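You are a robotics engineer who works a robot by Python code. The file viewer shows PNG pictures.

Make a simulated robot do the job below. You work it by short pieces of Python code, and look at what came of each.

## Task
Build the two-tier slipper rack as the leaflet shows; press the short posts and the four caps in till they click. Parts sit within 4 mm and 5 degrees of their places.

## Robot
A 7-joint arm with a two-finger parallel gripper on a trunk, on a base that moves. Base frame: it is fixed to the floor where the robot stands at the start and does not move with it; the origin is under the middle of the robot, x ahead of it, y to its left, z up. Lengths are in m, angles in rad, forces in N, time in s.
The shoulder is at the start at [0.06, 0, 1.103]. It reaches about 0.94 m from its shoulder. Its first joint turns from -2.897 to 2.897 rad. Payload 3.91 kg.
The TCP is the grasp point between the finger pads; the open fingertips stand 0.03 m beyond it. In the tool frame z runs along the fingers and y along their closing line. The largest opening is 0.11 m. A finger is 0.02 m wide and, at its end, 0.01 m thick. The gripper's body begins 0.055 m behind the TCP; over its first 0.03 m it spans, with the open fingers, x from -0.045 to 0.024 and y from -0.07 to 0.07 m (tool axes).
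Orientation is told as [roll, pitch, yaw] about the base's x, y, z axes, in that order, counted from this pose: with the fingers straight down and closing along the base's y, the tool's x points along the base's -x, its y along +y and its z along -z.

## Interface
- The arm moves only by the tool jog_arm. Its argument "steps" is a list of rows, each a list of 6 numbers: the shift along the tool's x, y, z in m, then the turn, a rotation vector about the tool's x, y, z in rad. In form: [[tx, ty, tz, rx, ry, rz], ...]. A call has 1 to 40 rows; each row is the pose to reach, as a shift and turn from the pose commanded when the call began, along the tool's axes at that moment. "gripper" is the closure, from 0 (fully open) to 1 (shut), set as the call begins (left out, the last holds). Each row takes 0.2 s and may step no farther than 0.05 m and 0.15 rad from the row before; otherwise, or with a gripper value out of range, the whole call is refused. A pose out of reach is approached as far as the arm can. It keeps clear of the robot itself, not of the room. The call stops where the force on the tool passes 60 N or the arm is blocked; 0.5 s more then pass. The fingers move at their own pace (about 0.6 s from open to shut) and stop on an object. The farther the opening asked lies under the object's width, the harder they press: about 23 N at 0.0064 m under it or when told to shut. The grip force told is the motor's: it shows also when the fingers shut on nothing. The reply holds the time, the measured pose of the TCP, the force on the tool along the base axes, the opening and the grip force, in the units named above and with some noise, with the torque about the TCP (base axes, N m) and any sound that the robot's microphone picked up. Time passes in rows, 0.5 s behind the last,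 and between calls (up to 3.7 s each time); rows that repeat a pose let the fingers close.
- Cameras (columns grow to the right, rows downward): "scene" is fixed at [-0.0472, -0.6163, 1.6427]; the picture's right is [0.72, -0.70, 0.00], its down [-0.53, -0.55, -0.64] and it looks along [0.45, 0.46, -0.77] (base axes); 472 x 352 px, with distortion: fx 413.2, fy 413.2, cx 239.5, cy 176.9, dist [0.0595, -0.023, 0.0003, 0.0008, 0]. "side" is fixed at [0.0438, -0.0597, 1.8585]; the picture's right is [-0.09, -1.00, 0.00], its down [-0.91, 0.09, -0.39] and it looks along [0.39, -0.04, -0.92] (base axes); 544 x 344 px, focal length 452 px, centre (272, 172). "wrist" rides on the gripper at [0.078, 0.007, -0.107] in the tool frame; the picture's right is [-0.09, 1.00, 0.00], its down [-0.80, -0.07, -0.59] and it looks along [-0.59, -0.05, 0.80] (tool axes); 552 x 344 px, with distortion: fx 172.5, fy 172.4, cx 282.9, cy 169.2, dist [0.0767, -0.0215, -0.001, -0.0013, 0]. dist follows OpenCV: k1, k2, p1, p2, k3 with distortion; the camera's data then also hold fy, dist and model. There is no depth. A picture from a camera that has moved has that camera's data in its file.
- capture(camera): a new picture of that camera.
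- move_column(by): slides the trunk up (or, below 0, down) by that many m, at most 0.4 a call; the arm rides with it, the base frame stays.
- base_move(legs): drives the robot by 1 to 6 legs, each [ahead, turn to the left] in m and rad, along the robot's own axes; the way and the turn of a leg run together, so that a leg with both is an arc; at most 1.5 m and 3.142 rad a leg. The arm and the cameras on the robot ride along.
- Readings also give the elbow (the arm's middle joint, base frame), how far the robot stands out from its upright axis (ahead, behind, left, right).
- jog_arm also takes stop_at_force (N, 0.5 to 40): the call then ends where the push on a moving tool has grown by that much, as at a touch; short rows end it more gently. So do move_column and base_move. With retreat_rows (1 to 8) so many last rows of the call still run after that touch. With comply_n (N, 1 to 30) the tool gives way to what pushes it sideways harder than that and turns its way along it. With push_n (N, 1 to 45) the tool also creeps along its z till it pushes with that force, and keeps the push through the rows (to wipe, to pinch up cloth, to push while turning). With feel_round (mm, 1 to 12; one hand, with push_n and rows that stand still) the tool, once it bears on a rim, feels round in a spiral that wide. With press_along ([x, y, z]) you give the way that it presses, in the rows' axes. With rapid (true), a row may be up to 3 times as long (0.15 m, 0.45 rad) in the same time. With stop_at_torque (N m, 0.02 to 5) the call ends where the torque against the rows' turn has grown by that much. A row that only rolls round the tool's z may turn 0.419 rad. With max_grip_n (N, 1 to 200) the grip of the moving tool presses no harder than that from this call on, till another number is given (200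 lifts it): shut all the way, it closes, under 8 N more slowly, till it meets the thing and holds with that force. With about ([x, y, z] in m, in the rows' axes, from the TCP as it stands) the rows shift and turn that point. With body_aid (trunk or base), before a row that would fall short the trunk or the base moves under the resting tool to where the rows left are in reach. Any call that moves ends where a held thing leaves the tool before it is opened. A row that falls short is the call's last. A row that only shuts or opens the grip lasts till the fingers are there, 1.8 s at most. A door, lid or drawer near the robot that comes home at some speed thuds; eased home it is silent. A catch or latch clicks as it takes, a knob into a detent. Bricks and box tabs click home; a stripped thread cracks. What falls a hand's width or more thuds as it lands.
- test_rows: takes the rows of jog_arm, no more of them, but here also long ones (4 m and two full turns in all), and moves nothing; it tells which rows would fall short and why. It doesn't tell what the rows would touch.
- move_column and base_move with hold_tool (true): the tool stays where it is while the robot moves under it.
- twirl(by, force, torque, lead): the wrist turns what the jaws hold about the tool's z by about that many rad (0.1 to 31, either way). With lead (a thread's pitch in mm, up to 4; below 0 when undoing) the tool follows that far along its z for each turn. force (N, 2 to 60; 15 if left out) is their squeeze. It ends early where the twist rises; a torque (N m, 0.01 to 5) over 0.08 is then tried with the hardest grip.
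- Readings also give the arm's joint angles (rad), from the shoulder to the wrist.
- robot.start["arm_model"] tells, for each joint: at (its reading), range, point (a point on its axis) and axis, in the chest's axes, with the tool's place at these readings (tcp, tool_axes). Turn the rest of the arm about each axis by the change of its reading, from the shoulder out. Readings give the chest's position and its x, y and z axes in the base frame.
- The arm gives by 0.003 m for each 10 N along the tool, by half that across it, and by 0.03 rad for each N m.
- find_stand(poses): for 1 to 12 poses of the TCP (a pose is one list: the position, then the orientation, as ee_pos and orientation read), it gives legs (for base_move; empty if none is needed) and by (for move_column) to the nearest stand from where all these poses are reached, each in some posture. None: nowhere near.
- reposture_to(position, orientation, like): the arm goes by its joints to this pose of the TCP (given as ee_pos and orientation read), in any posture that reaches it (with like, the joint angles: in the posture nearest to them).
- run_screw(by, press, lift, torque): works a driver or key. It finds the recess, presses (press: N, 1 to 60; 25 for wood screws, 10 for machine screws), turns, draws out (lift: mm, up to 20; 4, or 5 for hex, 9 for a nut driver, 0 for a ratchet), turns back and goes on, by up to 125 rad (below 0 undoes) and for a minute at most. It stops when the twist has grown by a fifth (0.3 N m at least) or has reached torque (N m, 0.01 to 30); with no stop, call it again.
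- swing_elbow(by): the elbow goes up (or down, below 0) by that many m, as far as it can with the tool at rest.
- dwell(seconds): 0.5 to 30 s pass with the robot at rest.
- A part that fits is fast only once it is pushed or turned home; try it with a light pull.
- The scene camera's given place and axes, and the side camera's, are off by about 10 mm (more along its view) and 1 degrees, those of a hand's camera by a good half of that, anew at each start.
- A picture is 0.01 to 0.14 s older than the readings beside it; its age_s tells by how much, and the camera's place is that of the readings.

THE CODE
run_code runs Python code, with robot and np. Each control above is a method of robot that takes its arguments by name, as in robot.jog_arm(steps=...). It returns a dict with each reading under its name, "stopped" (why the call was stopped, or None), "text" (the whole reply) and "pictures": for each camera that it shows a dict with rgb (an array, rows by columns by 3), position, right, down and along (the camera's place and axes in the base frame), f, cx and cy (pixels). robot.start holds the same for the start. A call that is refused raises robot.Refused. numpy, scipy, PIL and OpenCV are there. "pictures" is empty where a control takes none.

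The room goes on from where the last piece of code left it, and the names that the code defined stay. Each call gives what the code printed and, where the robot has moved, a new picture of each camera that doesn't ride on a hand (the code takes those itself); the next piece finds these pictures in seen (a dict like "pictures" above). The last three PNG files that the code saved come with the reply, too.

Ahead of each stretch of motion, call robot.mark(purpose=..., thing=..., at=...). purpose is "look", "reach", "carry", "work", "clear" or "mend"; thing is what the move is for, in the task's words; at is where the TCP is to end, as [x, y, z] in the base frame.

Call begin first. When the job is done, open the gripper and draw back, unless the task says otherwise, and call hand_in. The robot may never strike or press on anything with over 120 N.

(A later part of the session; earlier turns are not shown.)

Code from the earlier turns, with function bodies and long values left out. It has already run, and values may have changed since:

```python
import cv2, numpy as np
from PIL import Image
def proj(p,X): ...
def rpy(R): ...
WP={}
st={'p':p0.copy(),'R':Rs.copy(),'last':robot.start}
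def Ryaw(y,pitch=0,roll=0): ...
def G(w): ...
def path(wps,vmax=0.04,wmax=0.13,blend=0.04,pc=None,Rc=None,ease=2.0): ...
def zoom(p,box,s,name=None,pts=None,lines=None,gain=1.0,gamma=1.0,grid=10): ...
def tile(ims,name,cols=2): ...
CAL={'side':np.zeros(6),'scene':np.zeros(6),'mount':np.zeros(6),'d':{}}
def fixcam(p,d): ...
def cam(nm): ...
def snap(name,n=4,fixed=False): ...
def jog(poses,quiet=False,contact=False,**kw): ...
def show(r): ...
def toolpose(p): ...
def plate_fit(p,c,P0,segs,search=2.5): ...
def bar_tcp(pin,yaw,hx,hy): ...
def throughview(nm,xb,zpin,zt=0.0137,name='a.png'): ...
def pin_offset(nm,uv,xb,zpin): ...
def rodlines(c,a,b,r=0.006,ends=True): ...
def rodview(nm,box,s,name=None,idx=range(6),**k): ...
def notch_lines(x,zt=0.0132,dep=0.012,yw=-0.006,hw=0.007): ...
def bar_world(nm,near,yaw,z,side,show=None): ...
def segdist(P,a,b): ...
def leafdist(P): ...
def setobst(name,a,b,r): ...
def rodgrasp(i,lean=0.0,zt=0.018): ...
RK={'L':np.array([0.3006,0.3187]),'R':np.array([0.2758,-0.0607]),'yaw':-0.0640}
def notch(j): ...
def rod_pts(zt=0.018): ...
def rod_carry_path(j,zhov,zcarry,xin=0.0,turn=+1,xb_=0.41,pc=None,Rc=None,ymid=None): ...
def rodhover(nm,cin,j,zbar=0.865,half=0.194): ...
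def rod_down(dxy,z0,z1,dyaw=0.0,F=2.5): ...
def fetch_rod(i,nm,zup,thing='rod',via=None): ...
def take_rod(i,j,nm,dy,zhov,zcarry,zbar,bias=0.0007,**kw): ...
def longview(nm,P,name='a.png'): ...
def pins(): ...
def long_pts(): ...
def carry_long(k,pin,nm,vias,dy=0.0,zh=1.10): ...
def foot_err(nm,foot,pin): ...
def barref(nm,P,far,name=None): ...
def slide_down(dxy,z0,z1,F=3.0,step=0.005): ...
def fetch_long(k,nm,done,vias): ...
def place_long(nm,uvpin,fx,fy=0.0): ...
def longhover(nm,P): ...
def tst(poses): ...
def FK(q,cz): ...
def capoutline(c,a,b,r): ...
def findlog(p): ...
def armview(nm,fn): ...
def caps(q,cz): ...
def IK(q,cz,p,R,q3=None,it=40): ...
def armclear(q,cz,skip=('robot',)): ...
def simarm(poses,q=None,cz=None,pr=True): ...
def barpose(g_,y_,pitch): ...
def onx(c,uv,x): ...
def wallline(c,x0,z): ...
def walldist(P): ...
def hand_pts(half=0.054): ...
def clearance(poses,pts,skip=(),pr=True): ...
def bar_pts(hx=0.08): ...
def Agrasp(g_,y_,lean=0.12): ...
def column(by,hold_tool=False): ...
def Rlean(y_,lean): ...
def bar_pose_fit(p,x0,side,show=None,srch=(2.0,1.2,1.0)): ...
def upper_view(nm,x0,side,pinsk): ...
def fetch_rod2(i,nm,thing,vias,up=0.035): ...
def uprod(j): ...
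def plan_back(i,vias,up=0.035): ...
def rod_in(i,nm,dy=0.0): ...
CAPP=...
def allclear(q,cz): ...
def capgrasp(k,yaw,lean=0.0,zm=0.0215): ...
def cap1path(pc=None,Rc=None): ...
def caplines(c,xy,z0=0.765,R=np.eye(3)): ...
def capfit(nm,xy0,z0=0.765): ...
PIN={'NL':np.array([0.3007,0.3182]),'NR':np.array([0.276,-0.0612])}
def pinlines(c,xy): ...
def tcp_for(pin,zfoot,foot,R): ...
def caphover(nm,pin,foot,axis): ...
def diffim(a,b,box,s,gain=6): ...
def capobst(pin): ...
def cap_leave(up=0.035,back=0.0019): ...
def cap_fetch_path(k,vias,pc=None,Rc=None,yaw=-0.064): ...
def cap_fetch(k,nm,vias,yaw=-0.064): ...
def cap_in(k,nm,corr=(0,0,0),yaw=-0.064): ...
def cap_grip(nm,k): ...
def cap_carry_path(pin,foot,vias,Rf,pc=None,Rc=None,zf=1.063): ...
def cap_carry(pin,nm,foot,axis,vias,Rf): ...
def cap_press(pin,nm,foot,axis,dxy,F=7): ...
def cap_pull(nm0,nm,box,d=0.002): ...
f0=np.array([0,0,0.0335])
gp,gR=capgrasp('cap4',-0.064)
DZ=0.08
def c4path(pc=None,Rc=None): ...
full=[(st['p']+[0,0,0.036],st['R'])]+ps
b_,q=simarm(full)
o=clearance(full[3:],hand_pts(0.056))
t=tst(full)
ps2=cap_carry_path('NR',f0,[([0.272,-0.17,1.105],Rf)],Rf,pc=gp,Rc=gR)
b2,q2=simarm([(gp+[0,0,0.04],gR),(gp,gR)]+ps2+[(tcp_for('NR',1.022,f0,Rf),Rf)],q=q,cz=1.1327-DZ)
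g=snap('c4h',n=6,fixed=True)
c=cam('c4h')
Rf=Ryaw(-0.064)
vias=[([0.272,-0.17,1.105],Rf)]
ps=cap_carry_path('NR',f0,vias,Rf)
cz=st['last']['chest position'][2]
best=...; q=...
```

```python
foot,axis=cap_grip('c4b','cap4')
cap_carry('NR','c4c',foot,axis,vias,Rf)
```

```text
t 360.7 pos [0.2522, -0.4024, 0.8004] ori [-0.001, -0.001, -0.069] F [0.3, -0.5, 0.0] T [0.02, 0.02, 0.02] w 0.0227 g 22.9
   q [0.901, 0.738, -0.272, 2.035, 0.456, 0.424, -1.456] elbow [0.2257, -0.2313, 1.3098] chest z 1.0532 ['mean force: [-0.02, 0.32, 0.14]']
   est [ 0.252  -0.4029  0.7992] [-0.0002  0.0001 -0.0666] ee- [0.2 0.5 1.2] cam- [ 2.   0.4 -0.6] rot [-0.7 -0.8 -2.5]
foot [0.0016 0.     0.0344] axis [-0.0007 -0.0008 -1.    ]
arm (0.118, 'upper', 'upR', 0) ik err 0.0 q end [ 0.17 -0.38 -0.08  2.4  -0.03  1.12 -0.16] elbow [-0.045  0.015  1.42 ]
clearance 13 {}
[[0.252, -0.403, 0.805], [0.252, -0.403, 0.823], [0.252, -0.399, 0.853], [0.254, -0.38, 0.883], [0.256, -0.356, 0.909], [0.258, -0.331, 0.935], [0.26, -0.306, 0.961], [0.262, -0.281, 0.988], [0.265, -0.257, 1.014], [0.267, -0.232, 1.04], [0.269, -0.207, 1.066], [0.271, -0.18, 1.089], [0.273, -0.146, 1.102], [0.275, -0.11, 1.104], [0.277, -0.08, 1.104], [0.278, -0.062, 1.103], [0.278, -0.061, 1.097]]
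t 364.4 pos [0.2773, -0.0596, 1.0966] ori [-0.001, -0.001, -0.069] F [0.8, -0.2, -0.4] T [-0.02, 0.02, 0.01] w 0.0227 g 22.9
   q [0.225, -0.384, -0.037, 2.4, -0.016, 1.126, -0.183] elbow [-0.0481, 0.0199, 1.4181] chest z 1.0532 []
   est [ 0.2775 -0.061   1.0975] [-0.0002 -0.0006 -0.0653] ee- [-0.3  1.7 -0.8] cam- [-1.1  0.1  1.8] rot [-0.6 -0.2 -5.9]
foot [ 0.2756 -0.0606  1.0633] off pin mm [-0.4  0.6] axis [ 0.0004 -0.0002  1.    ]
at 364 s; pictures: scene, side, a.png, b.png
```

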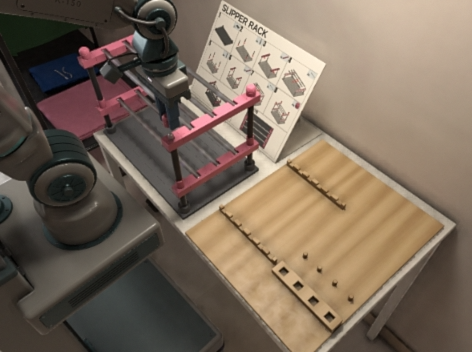

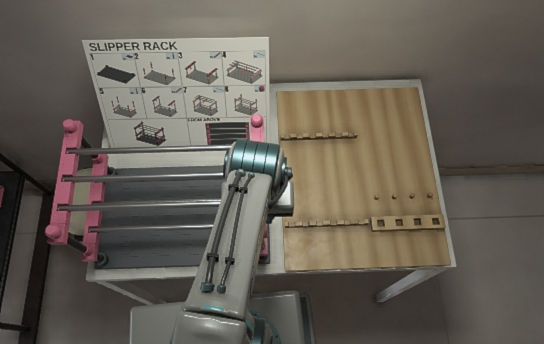

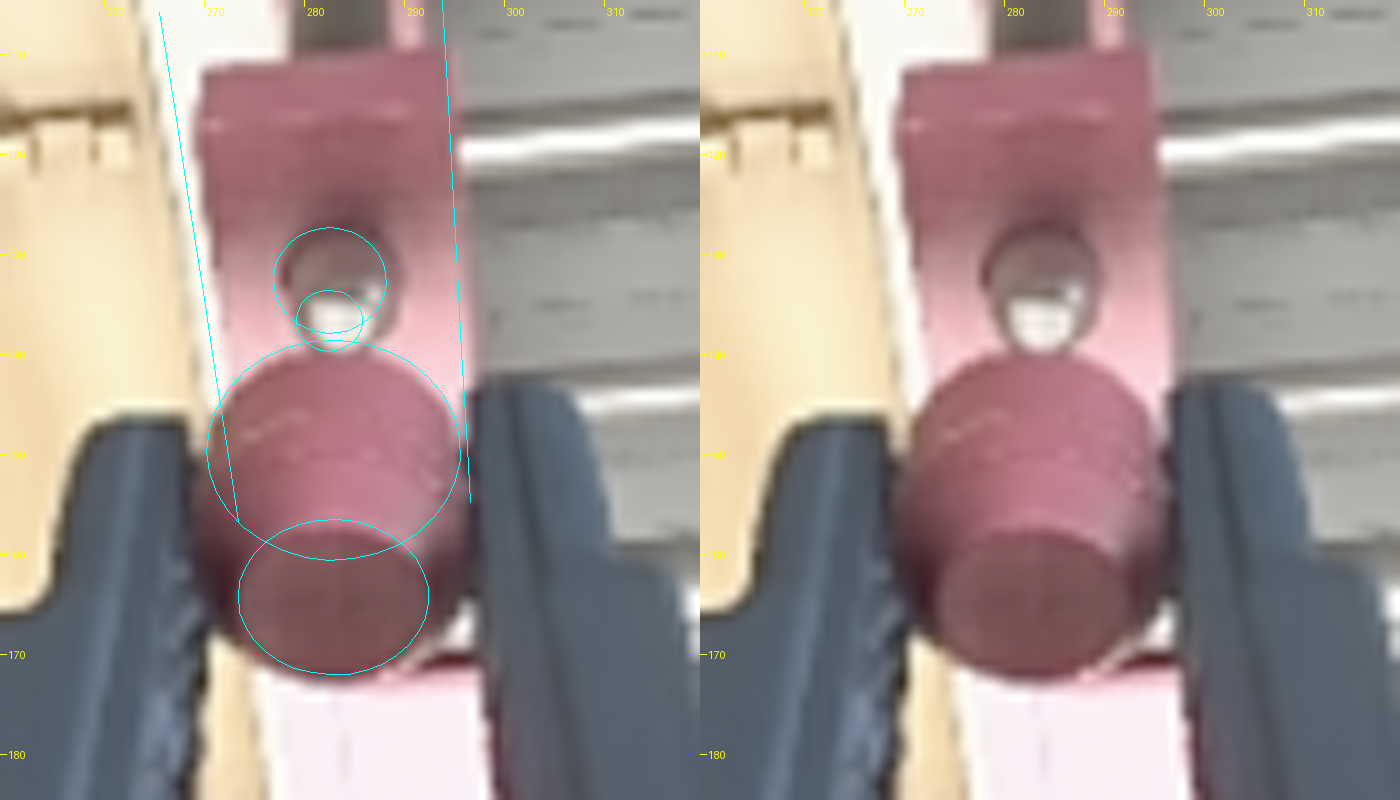

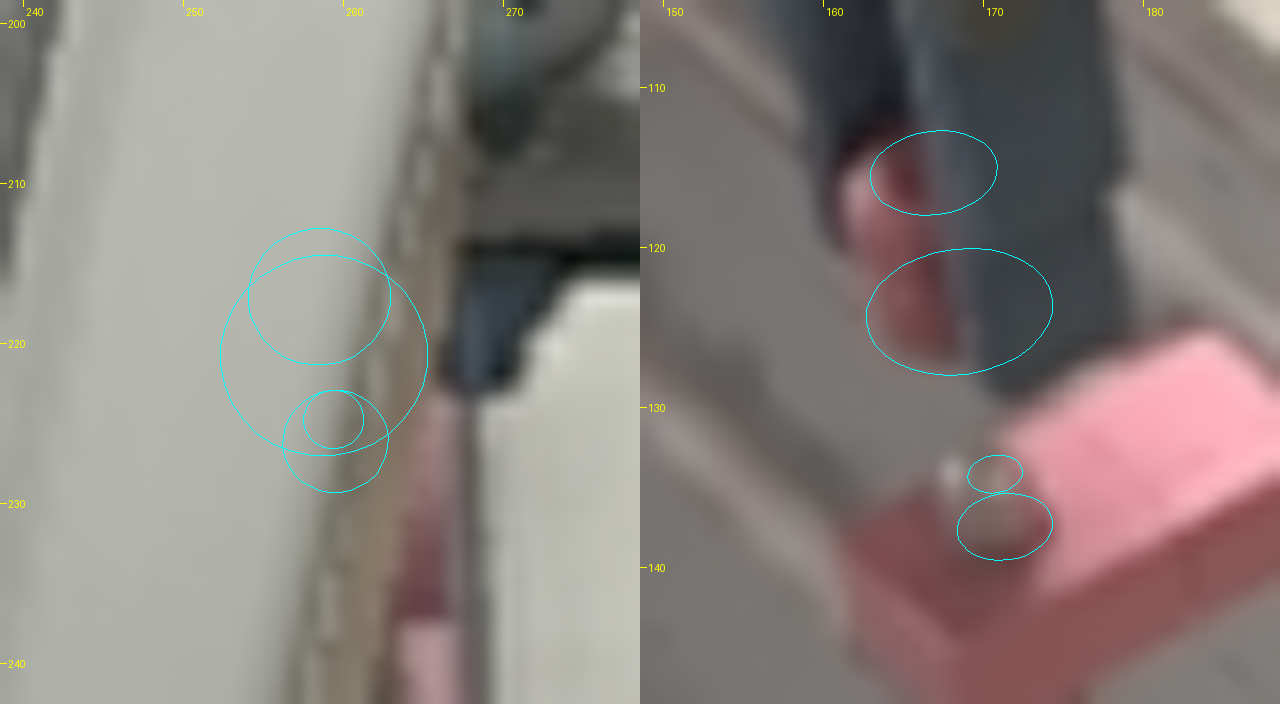

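```python
r=cap_press('NR','c4d',foot,axis,[-0.0001,0.0006])
```

```text
t 367.9 pos [0.2769, -0.0615, 1.0581] ori [-0.001, 0.001, -0.069] F [-0.5, -0.8, 0.1] T [-0.01, 0.0, 0.0] w 0.0227 g 22.4
   q [0.223, -0.33, -0.04, 2.484, -0.016, 0.99, -0.182] elbow [-0.0254, 0.0162, 1.423] chest z 1.0532 ['heard: snap', "stopped in row 13: the force on the tool changed by as much as was asked; the commanded pose now lies on the row's line, as far along as the tool got"]
   est [ 0.2774 -0.0604  1.058 ] [-0.0002 -0.0006 -0.0653] ee- [-0.5 -1.1  0.1] cam- [-0.  -0.6 -0.1] rot [ 0.1  1.1 -4.4]
seat 1.0590726000386224 rows 13
foot [ 0.2756 -0.0607  1.0236] off pin mm [-0.4  0.5] axis [ 0.0012 -0.0007  1.    ]
at 368 s; pictures: scene, side, a.png, b.png
```

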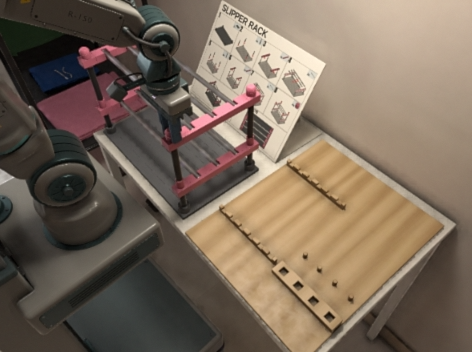

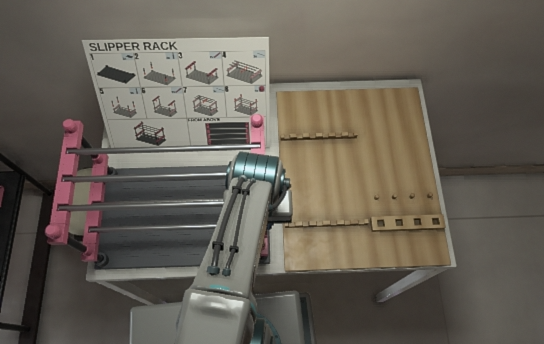

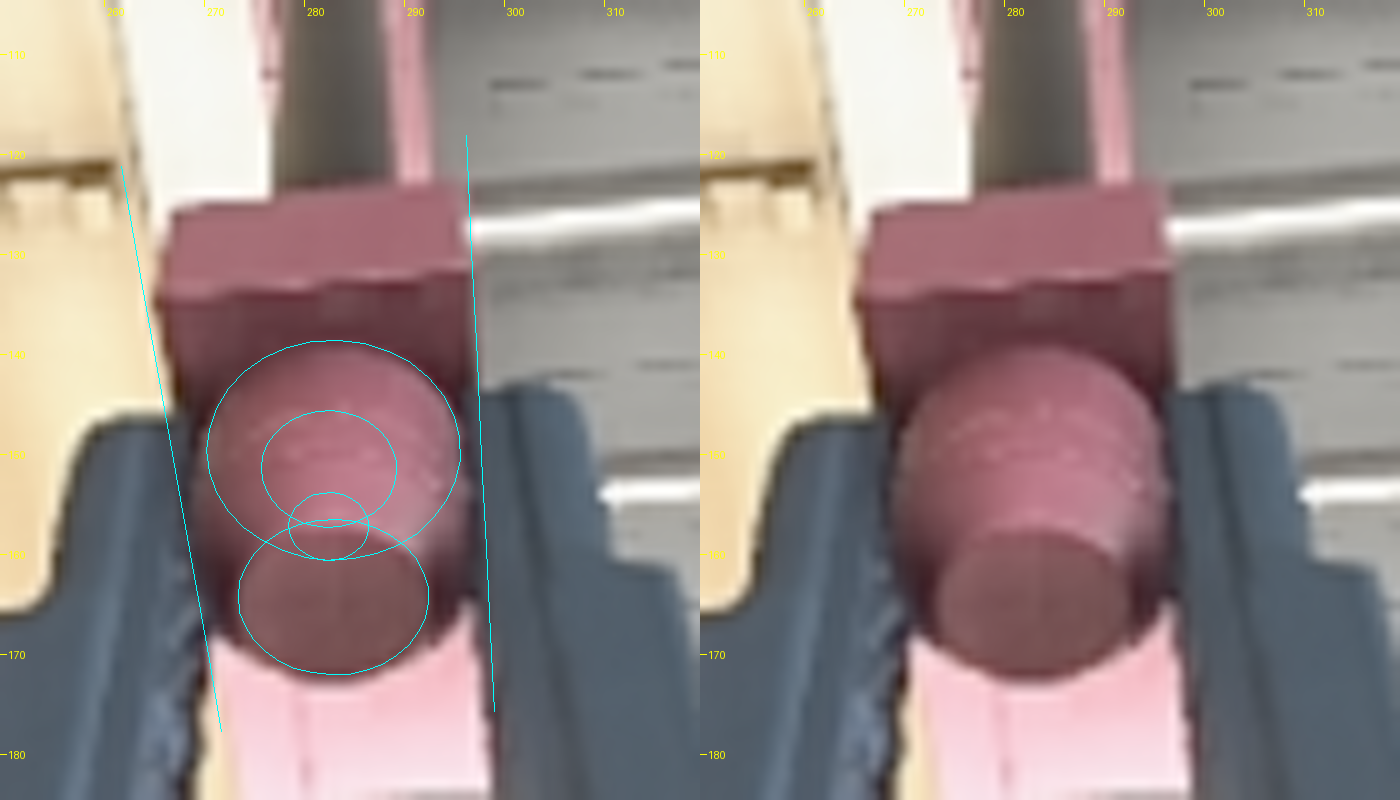

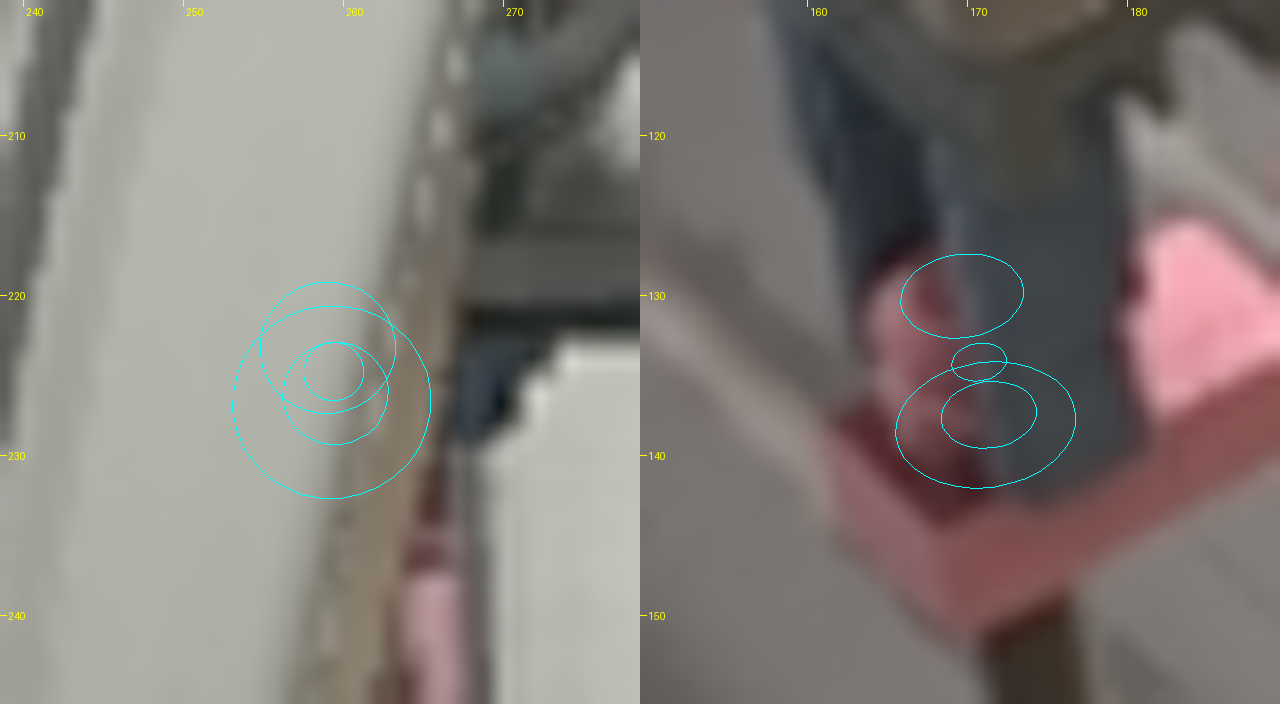

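```python
cap_pull('c4d','c4f',(150,80,265,200))
```

```text
t 368.7 pos [0.2763, -0.0613, 1.0601] ori [-0.001, -0.001, -0.069] F [-0.5, 0.0, -1.1] T [0.02, 0.02, 0.02] w 0.0227 g 22.8
   q [0.222, -0.333, -0.038, 2.48, -0.016, 0.995, -0.182] elbow [-0.0291, 0.019, 1.4245] chest z 1.0532 ['mean force: [0.11, -0.03, -1.41]']
   est [ 0.2774 -0.0604  1.06  ] [-0.0002 -0.0006 -0.0653] ee- [-1.1 -0.9  0.1] cam- [0.4 0.3 0.1] rot [-0.1  1.  -4.7]
at 369 s; pictures: scene, side, a.png
```

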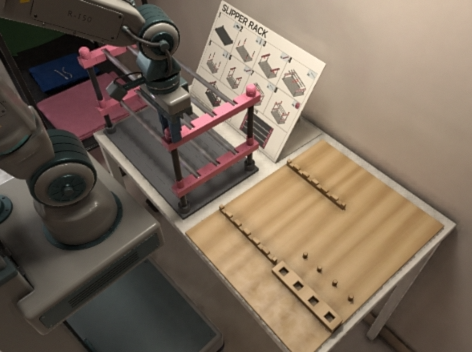

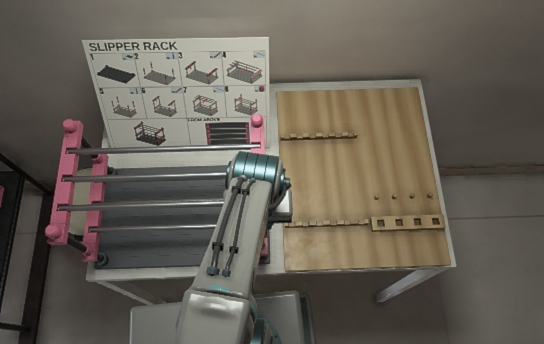

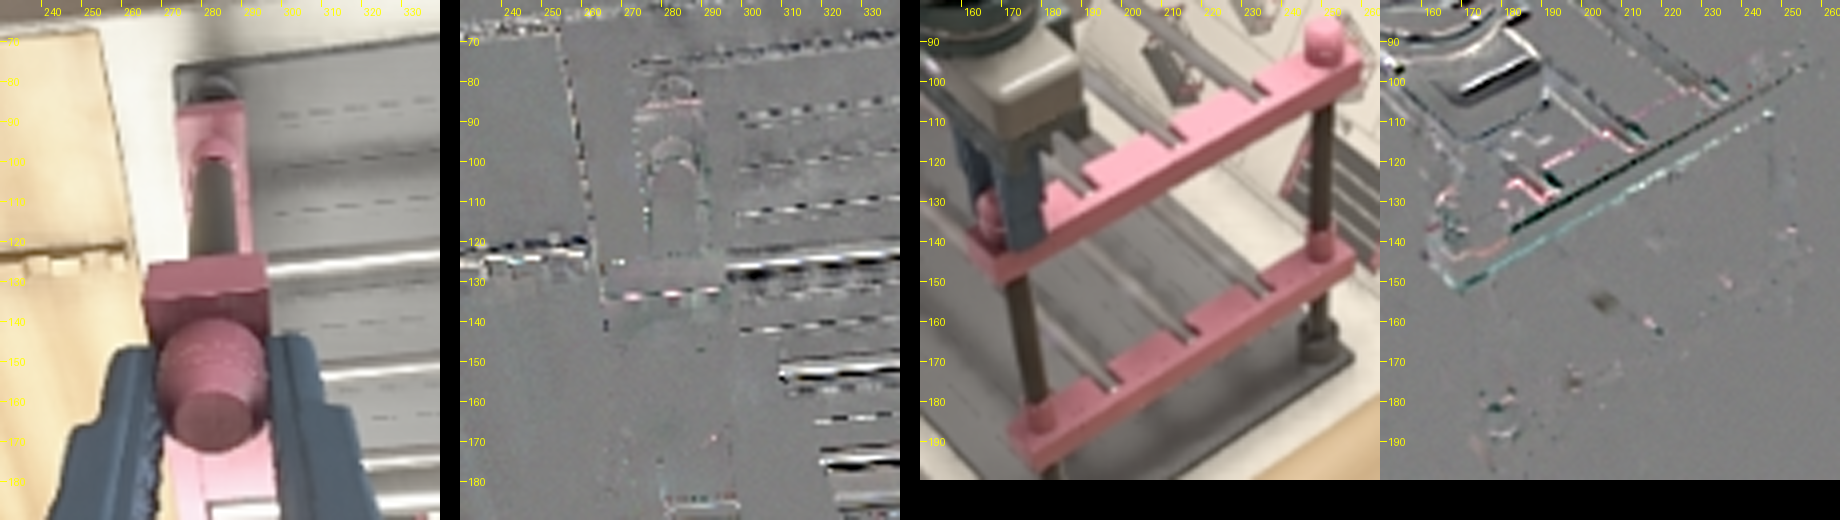

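```python
capobst('NR')
cs=fixcam(WP['c4f']['scene'],CAL['scene']); cd=fixcam(WP['c4f']['side'],CAL['side'])
KP=[[*PIN[k],z] for k in PIN for z in(0.78,0.86,0.88,1.02,1.045)]
n_=np.array([-np.sin(RK['yaw']),np.cos(RK['yaw'])])
KP+=[[*(notch(j)+s*0.19*n_),z] for j in range(3) for s in(-1,1) for z in(0.86,1.02)]
def hidden(q,cz,c):
    n=0
    for X in KP:
        L=np.linspace(np.array(X),c['position'],60)
        n+=any(segdist(L,a,b).min()<r_+0.012 for nm,a,b,r_ in caps(q,cz))
    return n
p0=st['p']+[0,0,0.04]
for E in([0.33,-0.22,1.12],[0.36,-0.30,1.12],[0.30,-0.35,1.10],[0.22,-0.40,1.08],[0.40,-0.40,1.08],[0.30,-0.45,1.05]):
    ps=path([(E,None)],pc=p0,Rc=st['R']); b,q=simarm([(p0,st['R'])]+ps,pr=False); print(E,b,hidden(q,1.053,cs),hidden(q,1.053,cd),len(KP))
```

```text
[0.33, -0.22, 1.12] (0.128, 'hand', 'capNR', 0) 6 8 32
[0.36, -0.3, 1.12] (0.128, 'hand', 'capNR', 0) 5 9 32
[0.3, -0.35, 1.1] (0.128, 'hand', 'capNR', 0) 10 11 32
[0.22, -0.4, 1.08] (0.128, 'hand', 'capNR', 0) 21 11 32
[0.4, -0.4, 1.08] (0.128, 'hand', 'capNR', 0) 11 14 32
[0.3, -0.45, 1.05] (0.125, 'shoulder', 'upR', 12) 16 10 32
at 369 s; pictures: none, as the robot has not moved
```

```python
p=st['p'].copy(); R=st['R'].copy(); robot.mark(purpose='work',thing='cap',at=list(p-[0,0,0.002]))
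r=jog([(p-[0,0,0.002],R)],contact=True)
p=st['p'].copy(); R=st['R'].copy(); E=np.array([0.35,-0.27,1.14])
ps=[(p,R)]*2+path([(p+[0,0,0.055],None),(E,None)],vmax=0.035,blend=0.015,ease=2)
o=clearance(ps[5:],hand_pts(0.06)); t=tst(ps); print(t,np.array([q_ for q_,_ in ps]).round(3).tolist()); assert 'every' in t
robot.mark(purpose='clear',thing='cap',at=list(E))
r=jog(ps,gripper=G(0.06)); print(r['text'])
g=snap('end',n=10,fixed=True)
zoom(g['scene'],(60,5,290,225),5,'a.png',gamma=.8,grid=20)
zoom(g['side'],(30,100,290,285),5,'b.png',gamma=.8,grid=20)
Image.fromarray(g['rgb']).resize((1656,1032),Image.BICUBIC).save('c.png')
```

```text
t 369.2 pos [0.2765, -0.0613, 1.0595] ori [-0.001, -0.001, -0.069] F [-0.2, -0.2, 0.1] T [0.0, 0.01, 0.02] w 0.0227 g 23.0
   q [0.222, -0.332, -0.038, 2.484, -0.016, 0.99, -0.182] elbow [-0.0257, 0.0183, 1.4261] chest z 1.0532 []
   est [ 0.2774 -0.0604  1.058 ] [-0.0002 -0.0006 -0.0653] ee- [-0.9 -0.9  1.5] cam- [-1.1  0.1  0.7] rot [-0.5  0.4 -5.1]
clearance 7 {'capNR': (0.045, 0), 'kNR': (0.055, 0)}
every row is in reach [[0.277, -0.06, 1.058], [0.277, -0.06, 1.058], [0.277, -0.06, 1.067], [0.277, -0.06, 1.092], [0.283, -0.078, 1.115], [0.294, -0.11, 1.119], [0.306, -0.142, 1.123], [0.317, -0.174, 1.128], [0.328, -0.206, 1.132], [0.339, -0.238, 1.136], [0.347, -0.262, 1.139], [0.35, -0.27, 1.14]]
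t 372.2 pos [0.3496, -0.2721, 1.139] ori [0.001, 0.001, -0.069] F [0.2, -0.5, -0.4] T [0.0, 0.05, 0.0] w 0.0601 g 0.1
   q [0.377, 0.051, -0.391, 1.878, 0.021, 1.218, -0.705] elbow [0.1038, -0.0353, 1.4294] chest z 1.0532 []
   est [ 0.3501 -0.2708  1.1398] [ 0.0007 -0.0001 -0.0665] ee- [-0.4 -2.1 -1. ] cam- [ 0.8 -2.4 -0.8] rot [ 2.4  2.  -4.7]
time_s: 372.2
ee_pos: [0.3496, -0.2721, 1.139]
orientation: [0.001, 0.001, -0.069]
wrist_force: [0.2, -0.5, -0.4]
wrist_torque: [0.0, 0.05, 0.0]
width: 0.0601
grip_force: 0.1
joint angles: [0.377, 0.051, -0.391, 1.878, 0.021, 1.218, -0.705]
elbow: [0.1038, -0.0353, 1.4294]
joints allow a turn about the tool's z of: [3.665, -2.269]
trunk travel left (down, up): [-0.498, 0.112]
robot x, y, heading: [0.0024, -0.0001, 0.005]
stands out: [0.405, 0.25, 0.258, 0.329]
chest position: [0.0004, -0.0002, 1.0532]
chest axes: [[1.0, 0.0, 0.0], [0.0, 1.0, 0.0001], [0.0, -0.0001, 1.0]]
at 372 s; pictures: scene, side, a.png, b.png, c.png
```

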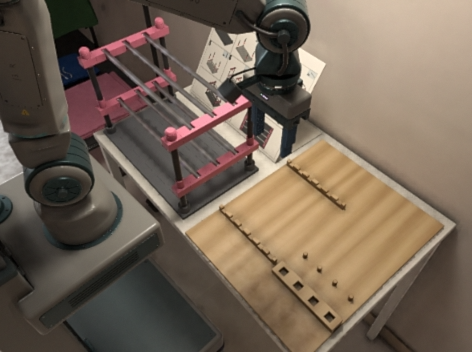

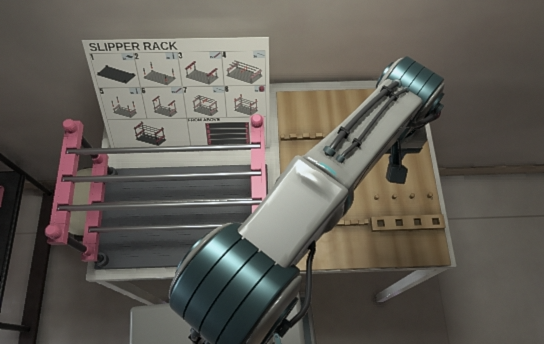

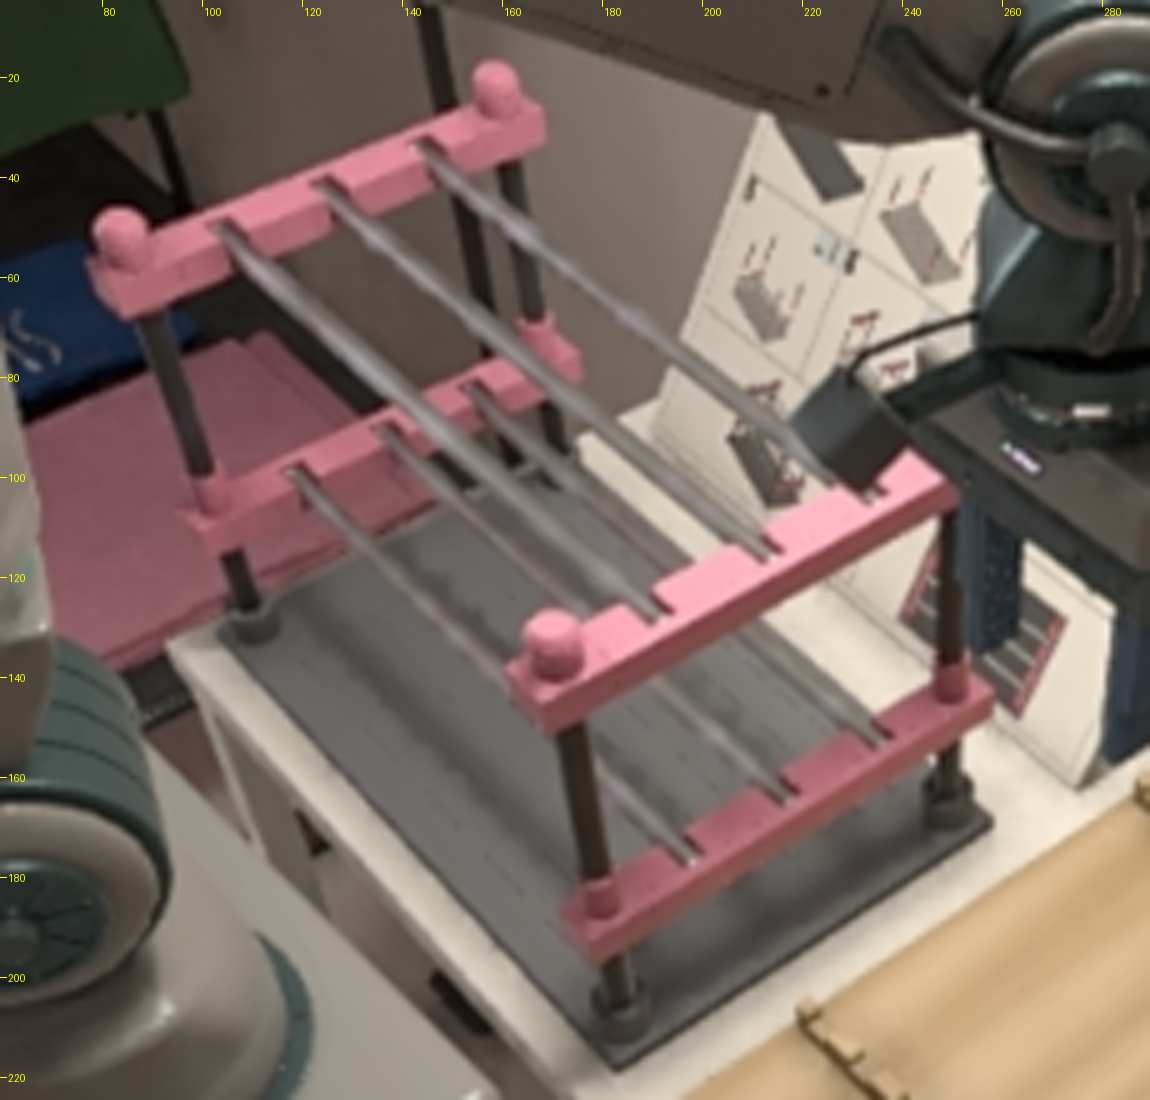

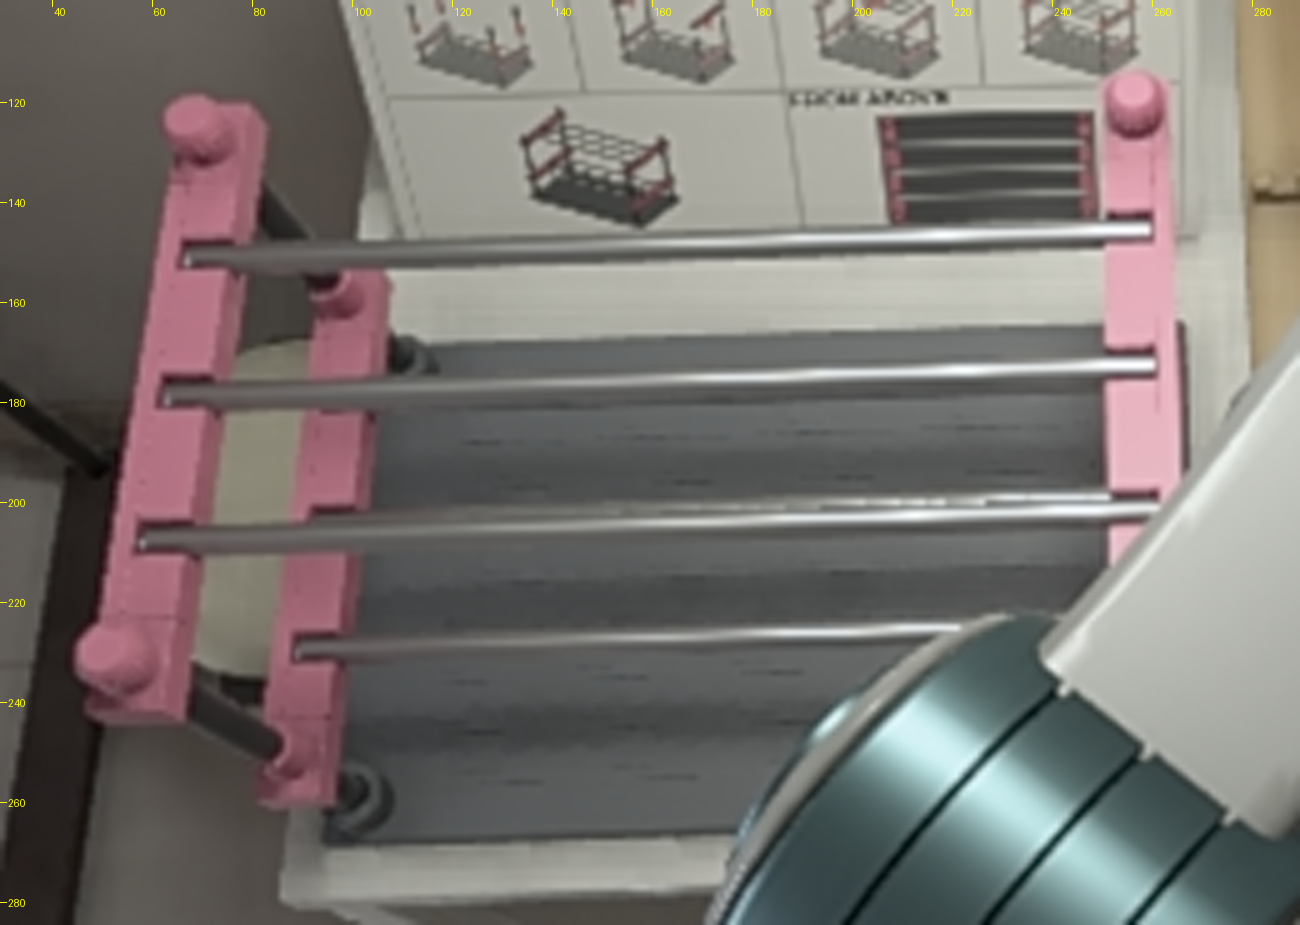

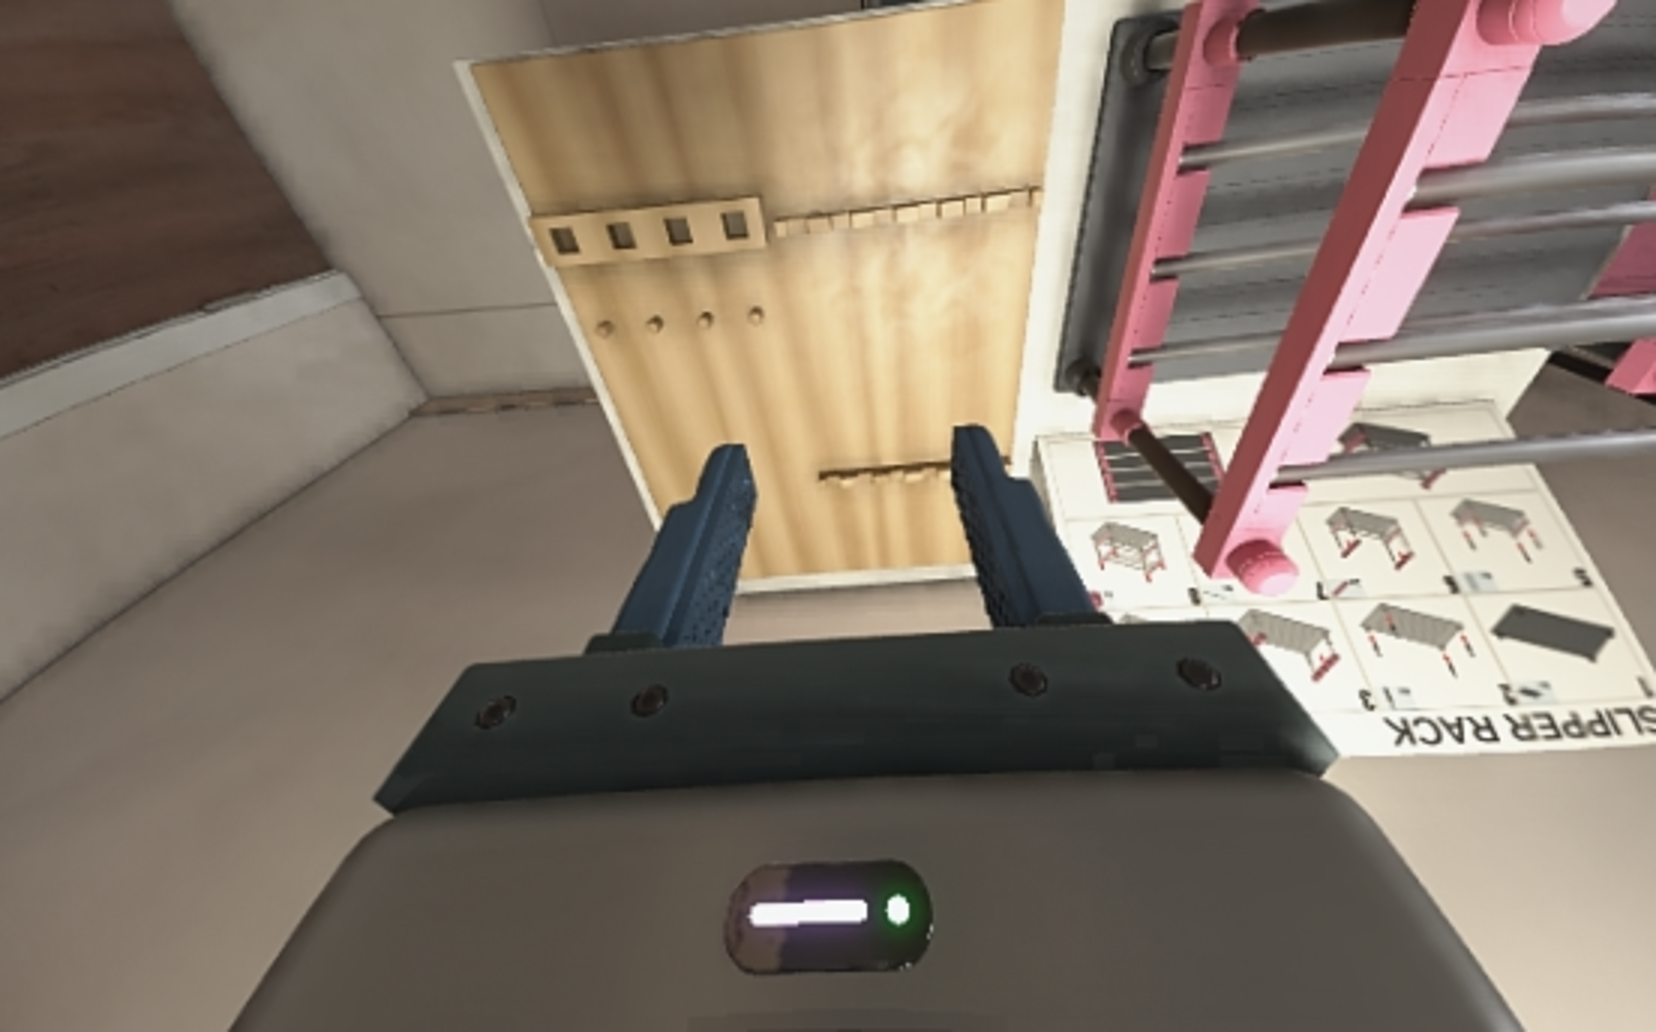

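```python
g=WP['end']; cs=fixcam(g['scene'],CAL['scene']); cd=fixcam(g['side'],CAL['side']); cw=cam('end')
def allparts(c):
    ls=[]
    for k in PIN: ls+=caplines(c,PIN[k],1.0255)[::2]
    for j in range(3):
        for z in(0.858,1.0185):
            N=notch(j); ls+=rodlines(c,[*(N-0.1945*n_),z],[*(N+0.1945*n_),z],ends=False)
    return ls
ims=[]
for k,(pic,c) in [('NL',(g['scene'],cs)),('FL',(g['scene'],cs)),('NR',(g['scene'],cs)),('FR',(WP['c4f']['scene'],cs)),('NL',(g['side'],cd)),('FL',(g['side'],cd)),('FR',(g['side'],cd)),('FR',(g,cw))]:
    uv=proj(c,[*PIN[k],1.035])[0]; h=14 if c is not cw else 20
    ims.append(zoom(pic,(uv[0]-h,uv[1]-h,uv[0]+h,uv[1]+h),int(400/2/h),lines=caplines(c,PIN[k],1.0255),gamma=.8))
tile(ims,'a.png',4)
ref=WP['a_c1']
tile([zoom(g['scene'],(60,5,290,225),4,lines=allparts(cs),gamma=.8,grid=20),diffim(ref['scene'],g['scene'],(60,5,290,225),4,3)],'b.png')
s0=robot.start['pictures']
tile([Image.fromarray(s0['scene']['rgb']).resize((826,616)),Image.fromarray(g['scene']['rgb']).resize((826,616)),Image.fromarray(s0['side']['rgb']).resize((826,522)),Image.fromarray(g['side']['rgb']).resize((826,522))],'c.png')
```

```text
at 372 s; pictures: a.png, b.png, c.png
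```

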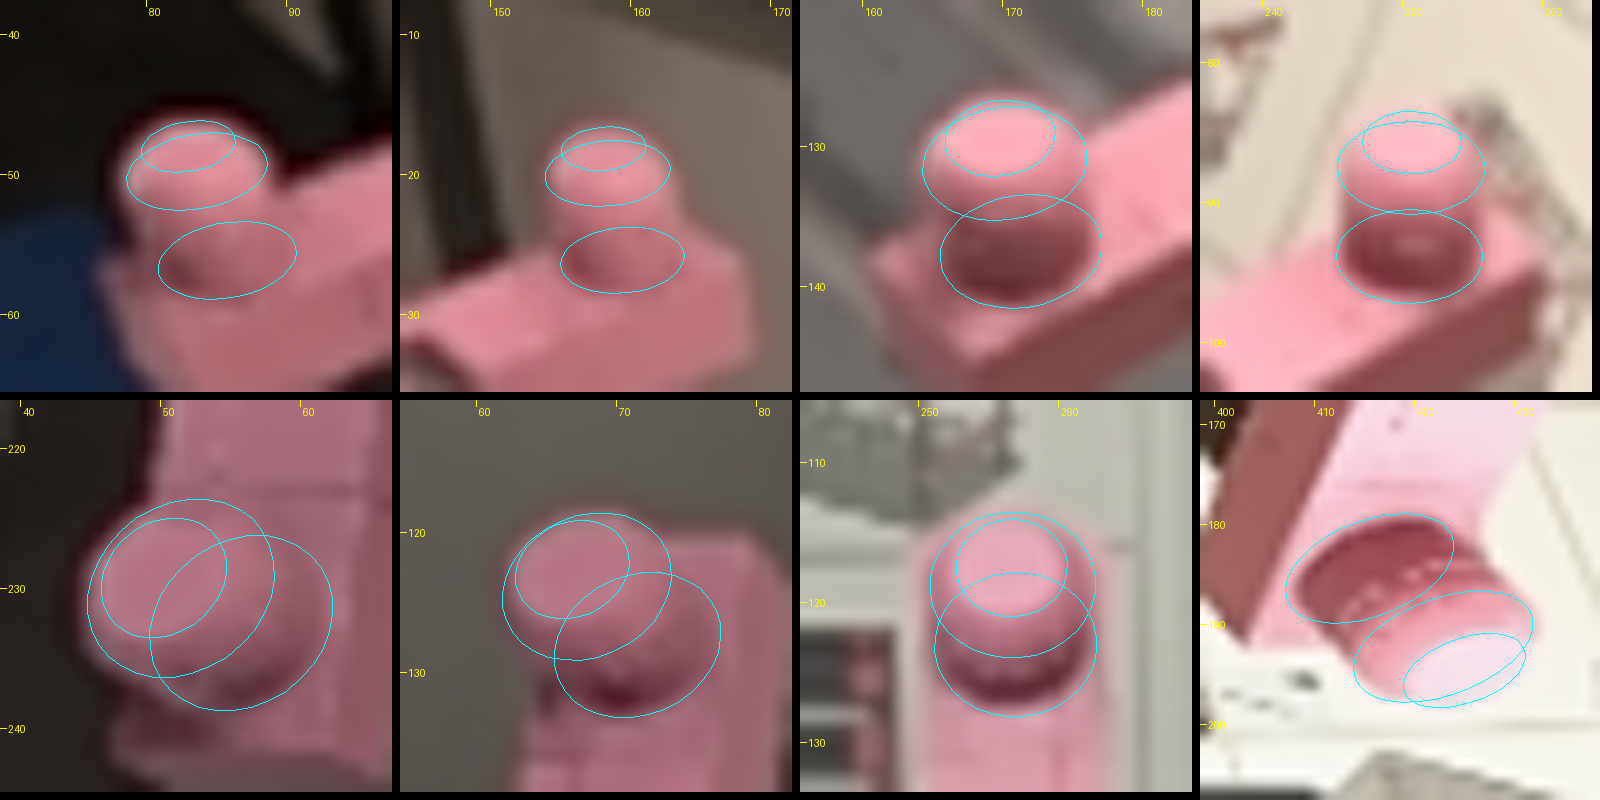

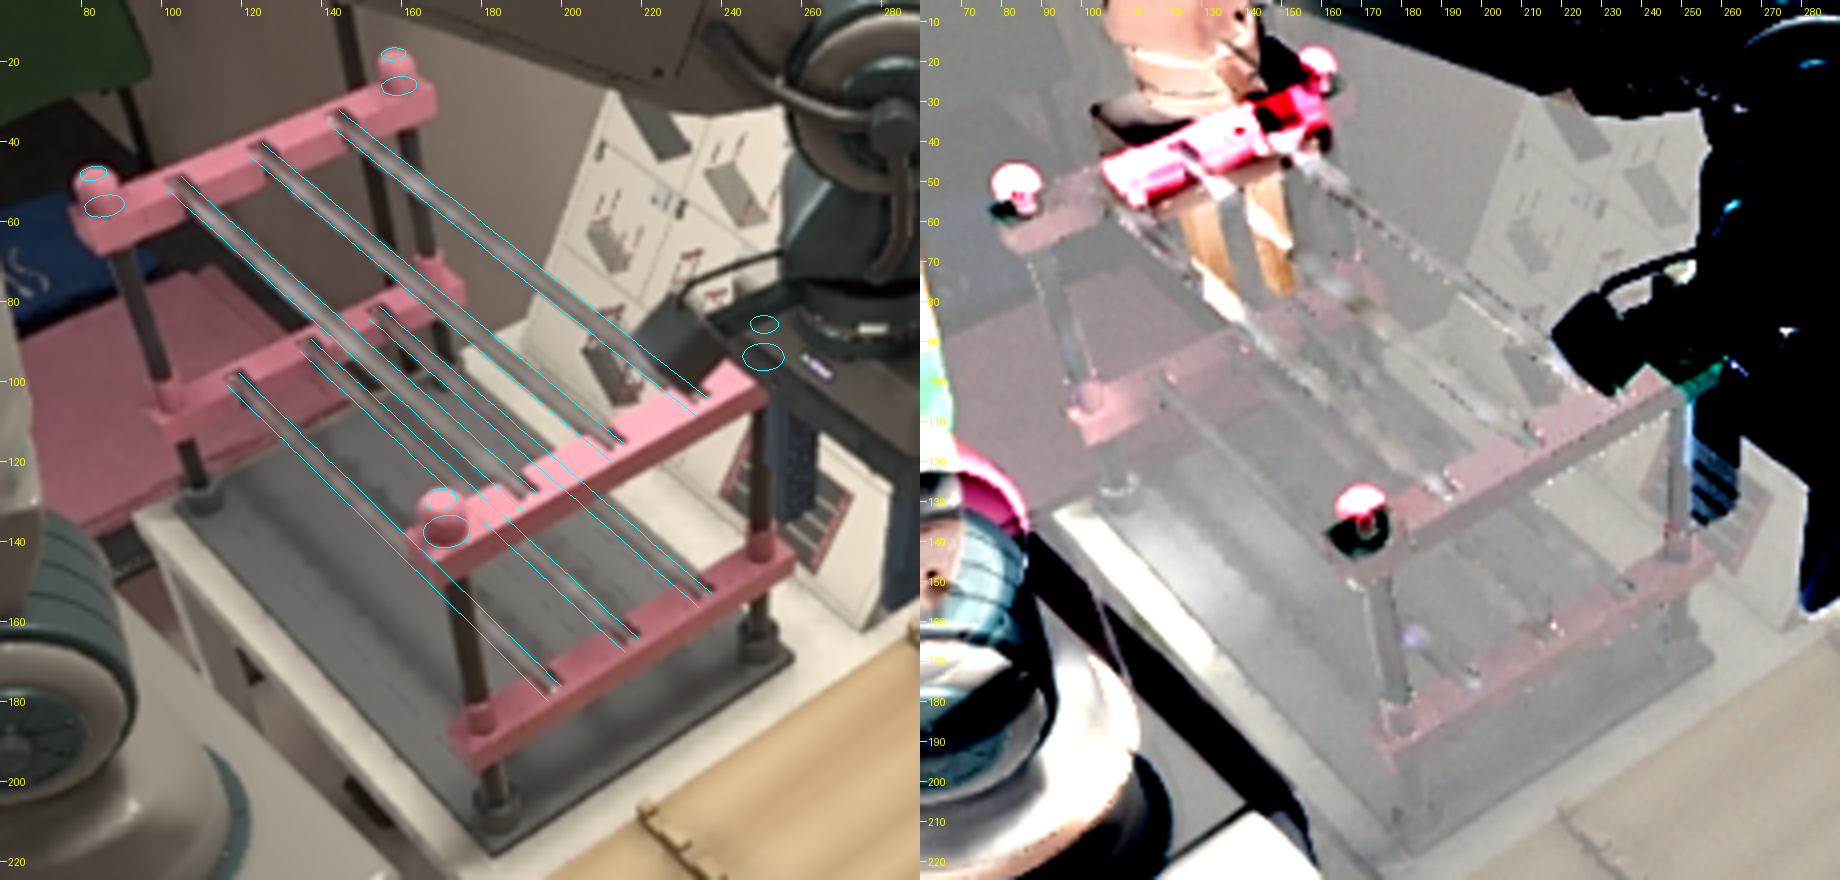

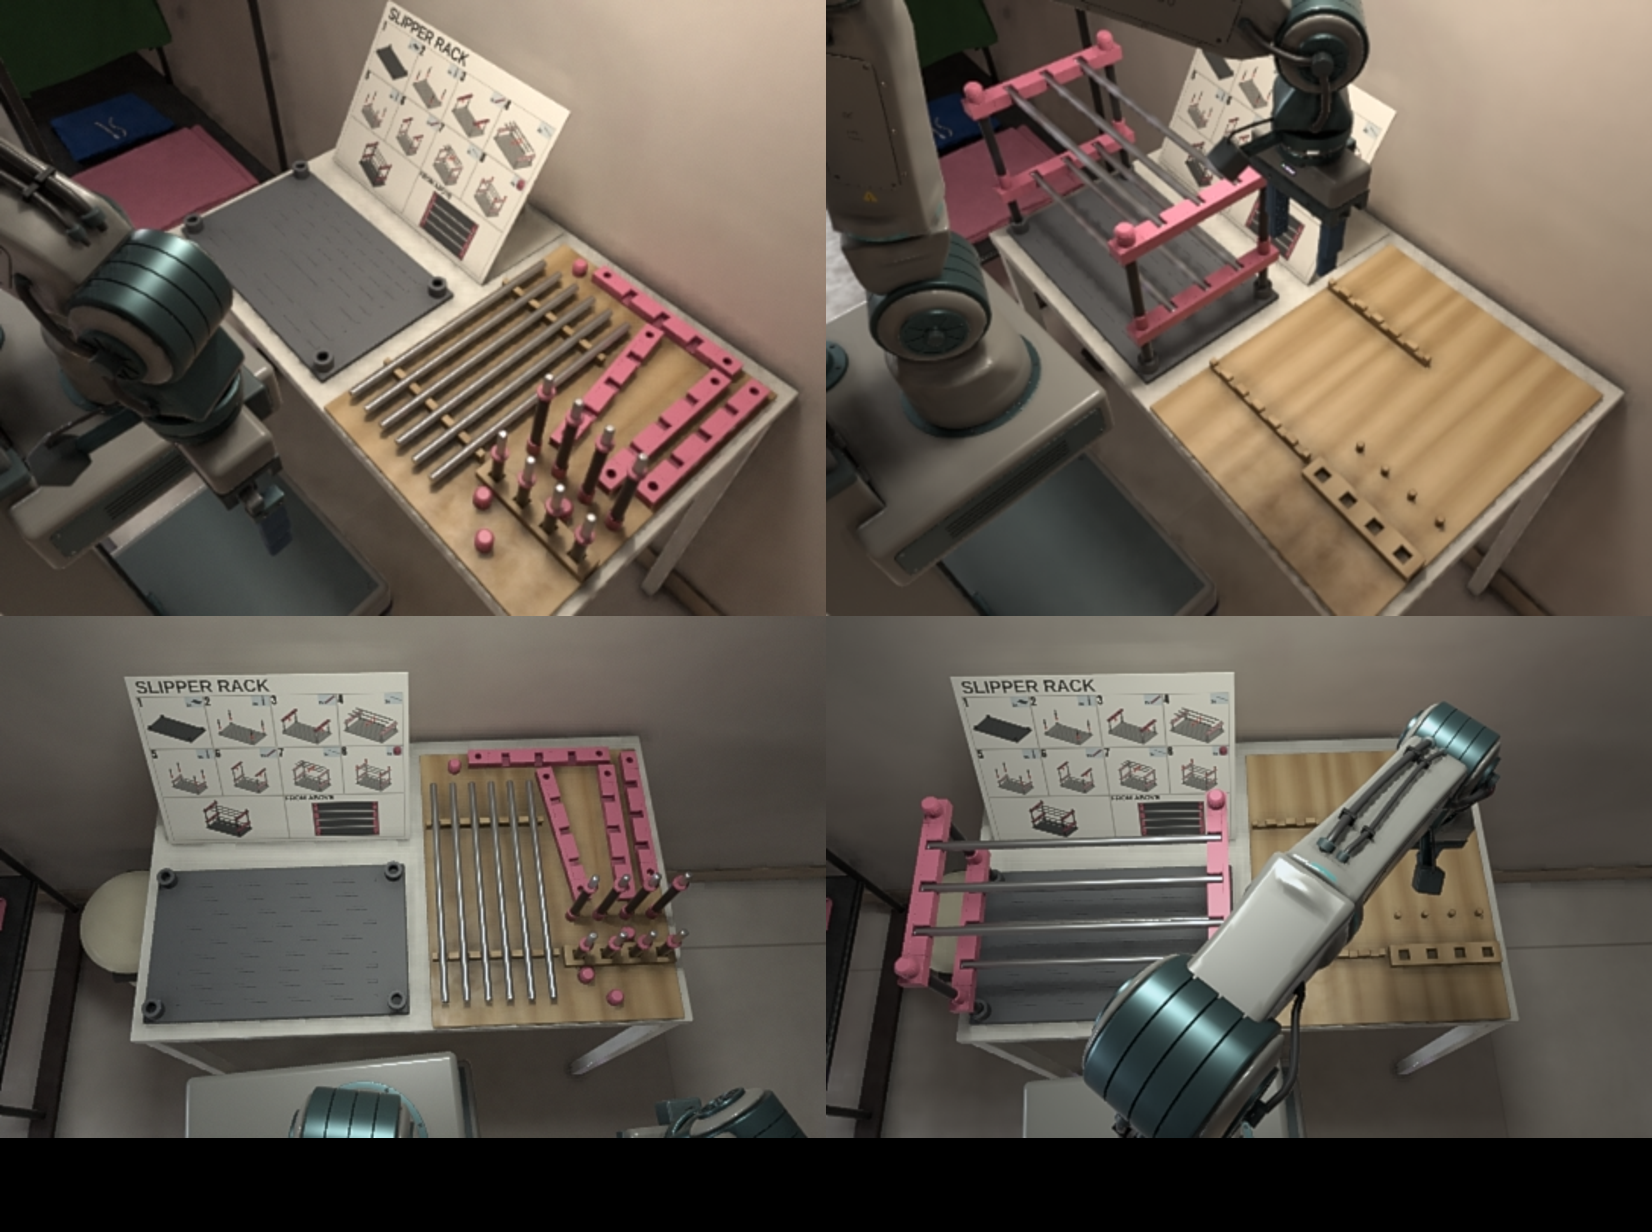

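Request:
hand_in()

```text
Handed in.
```

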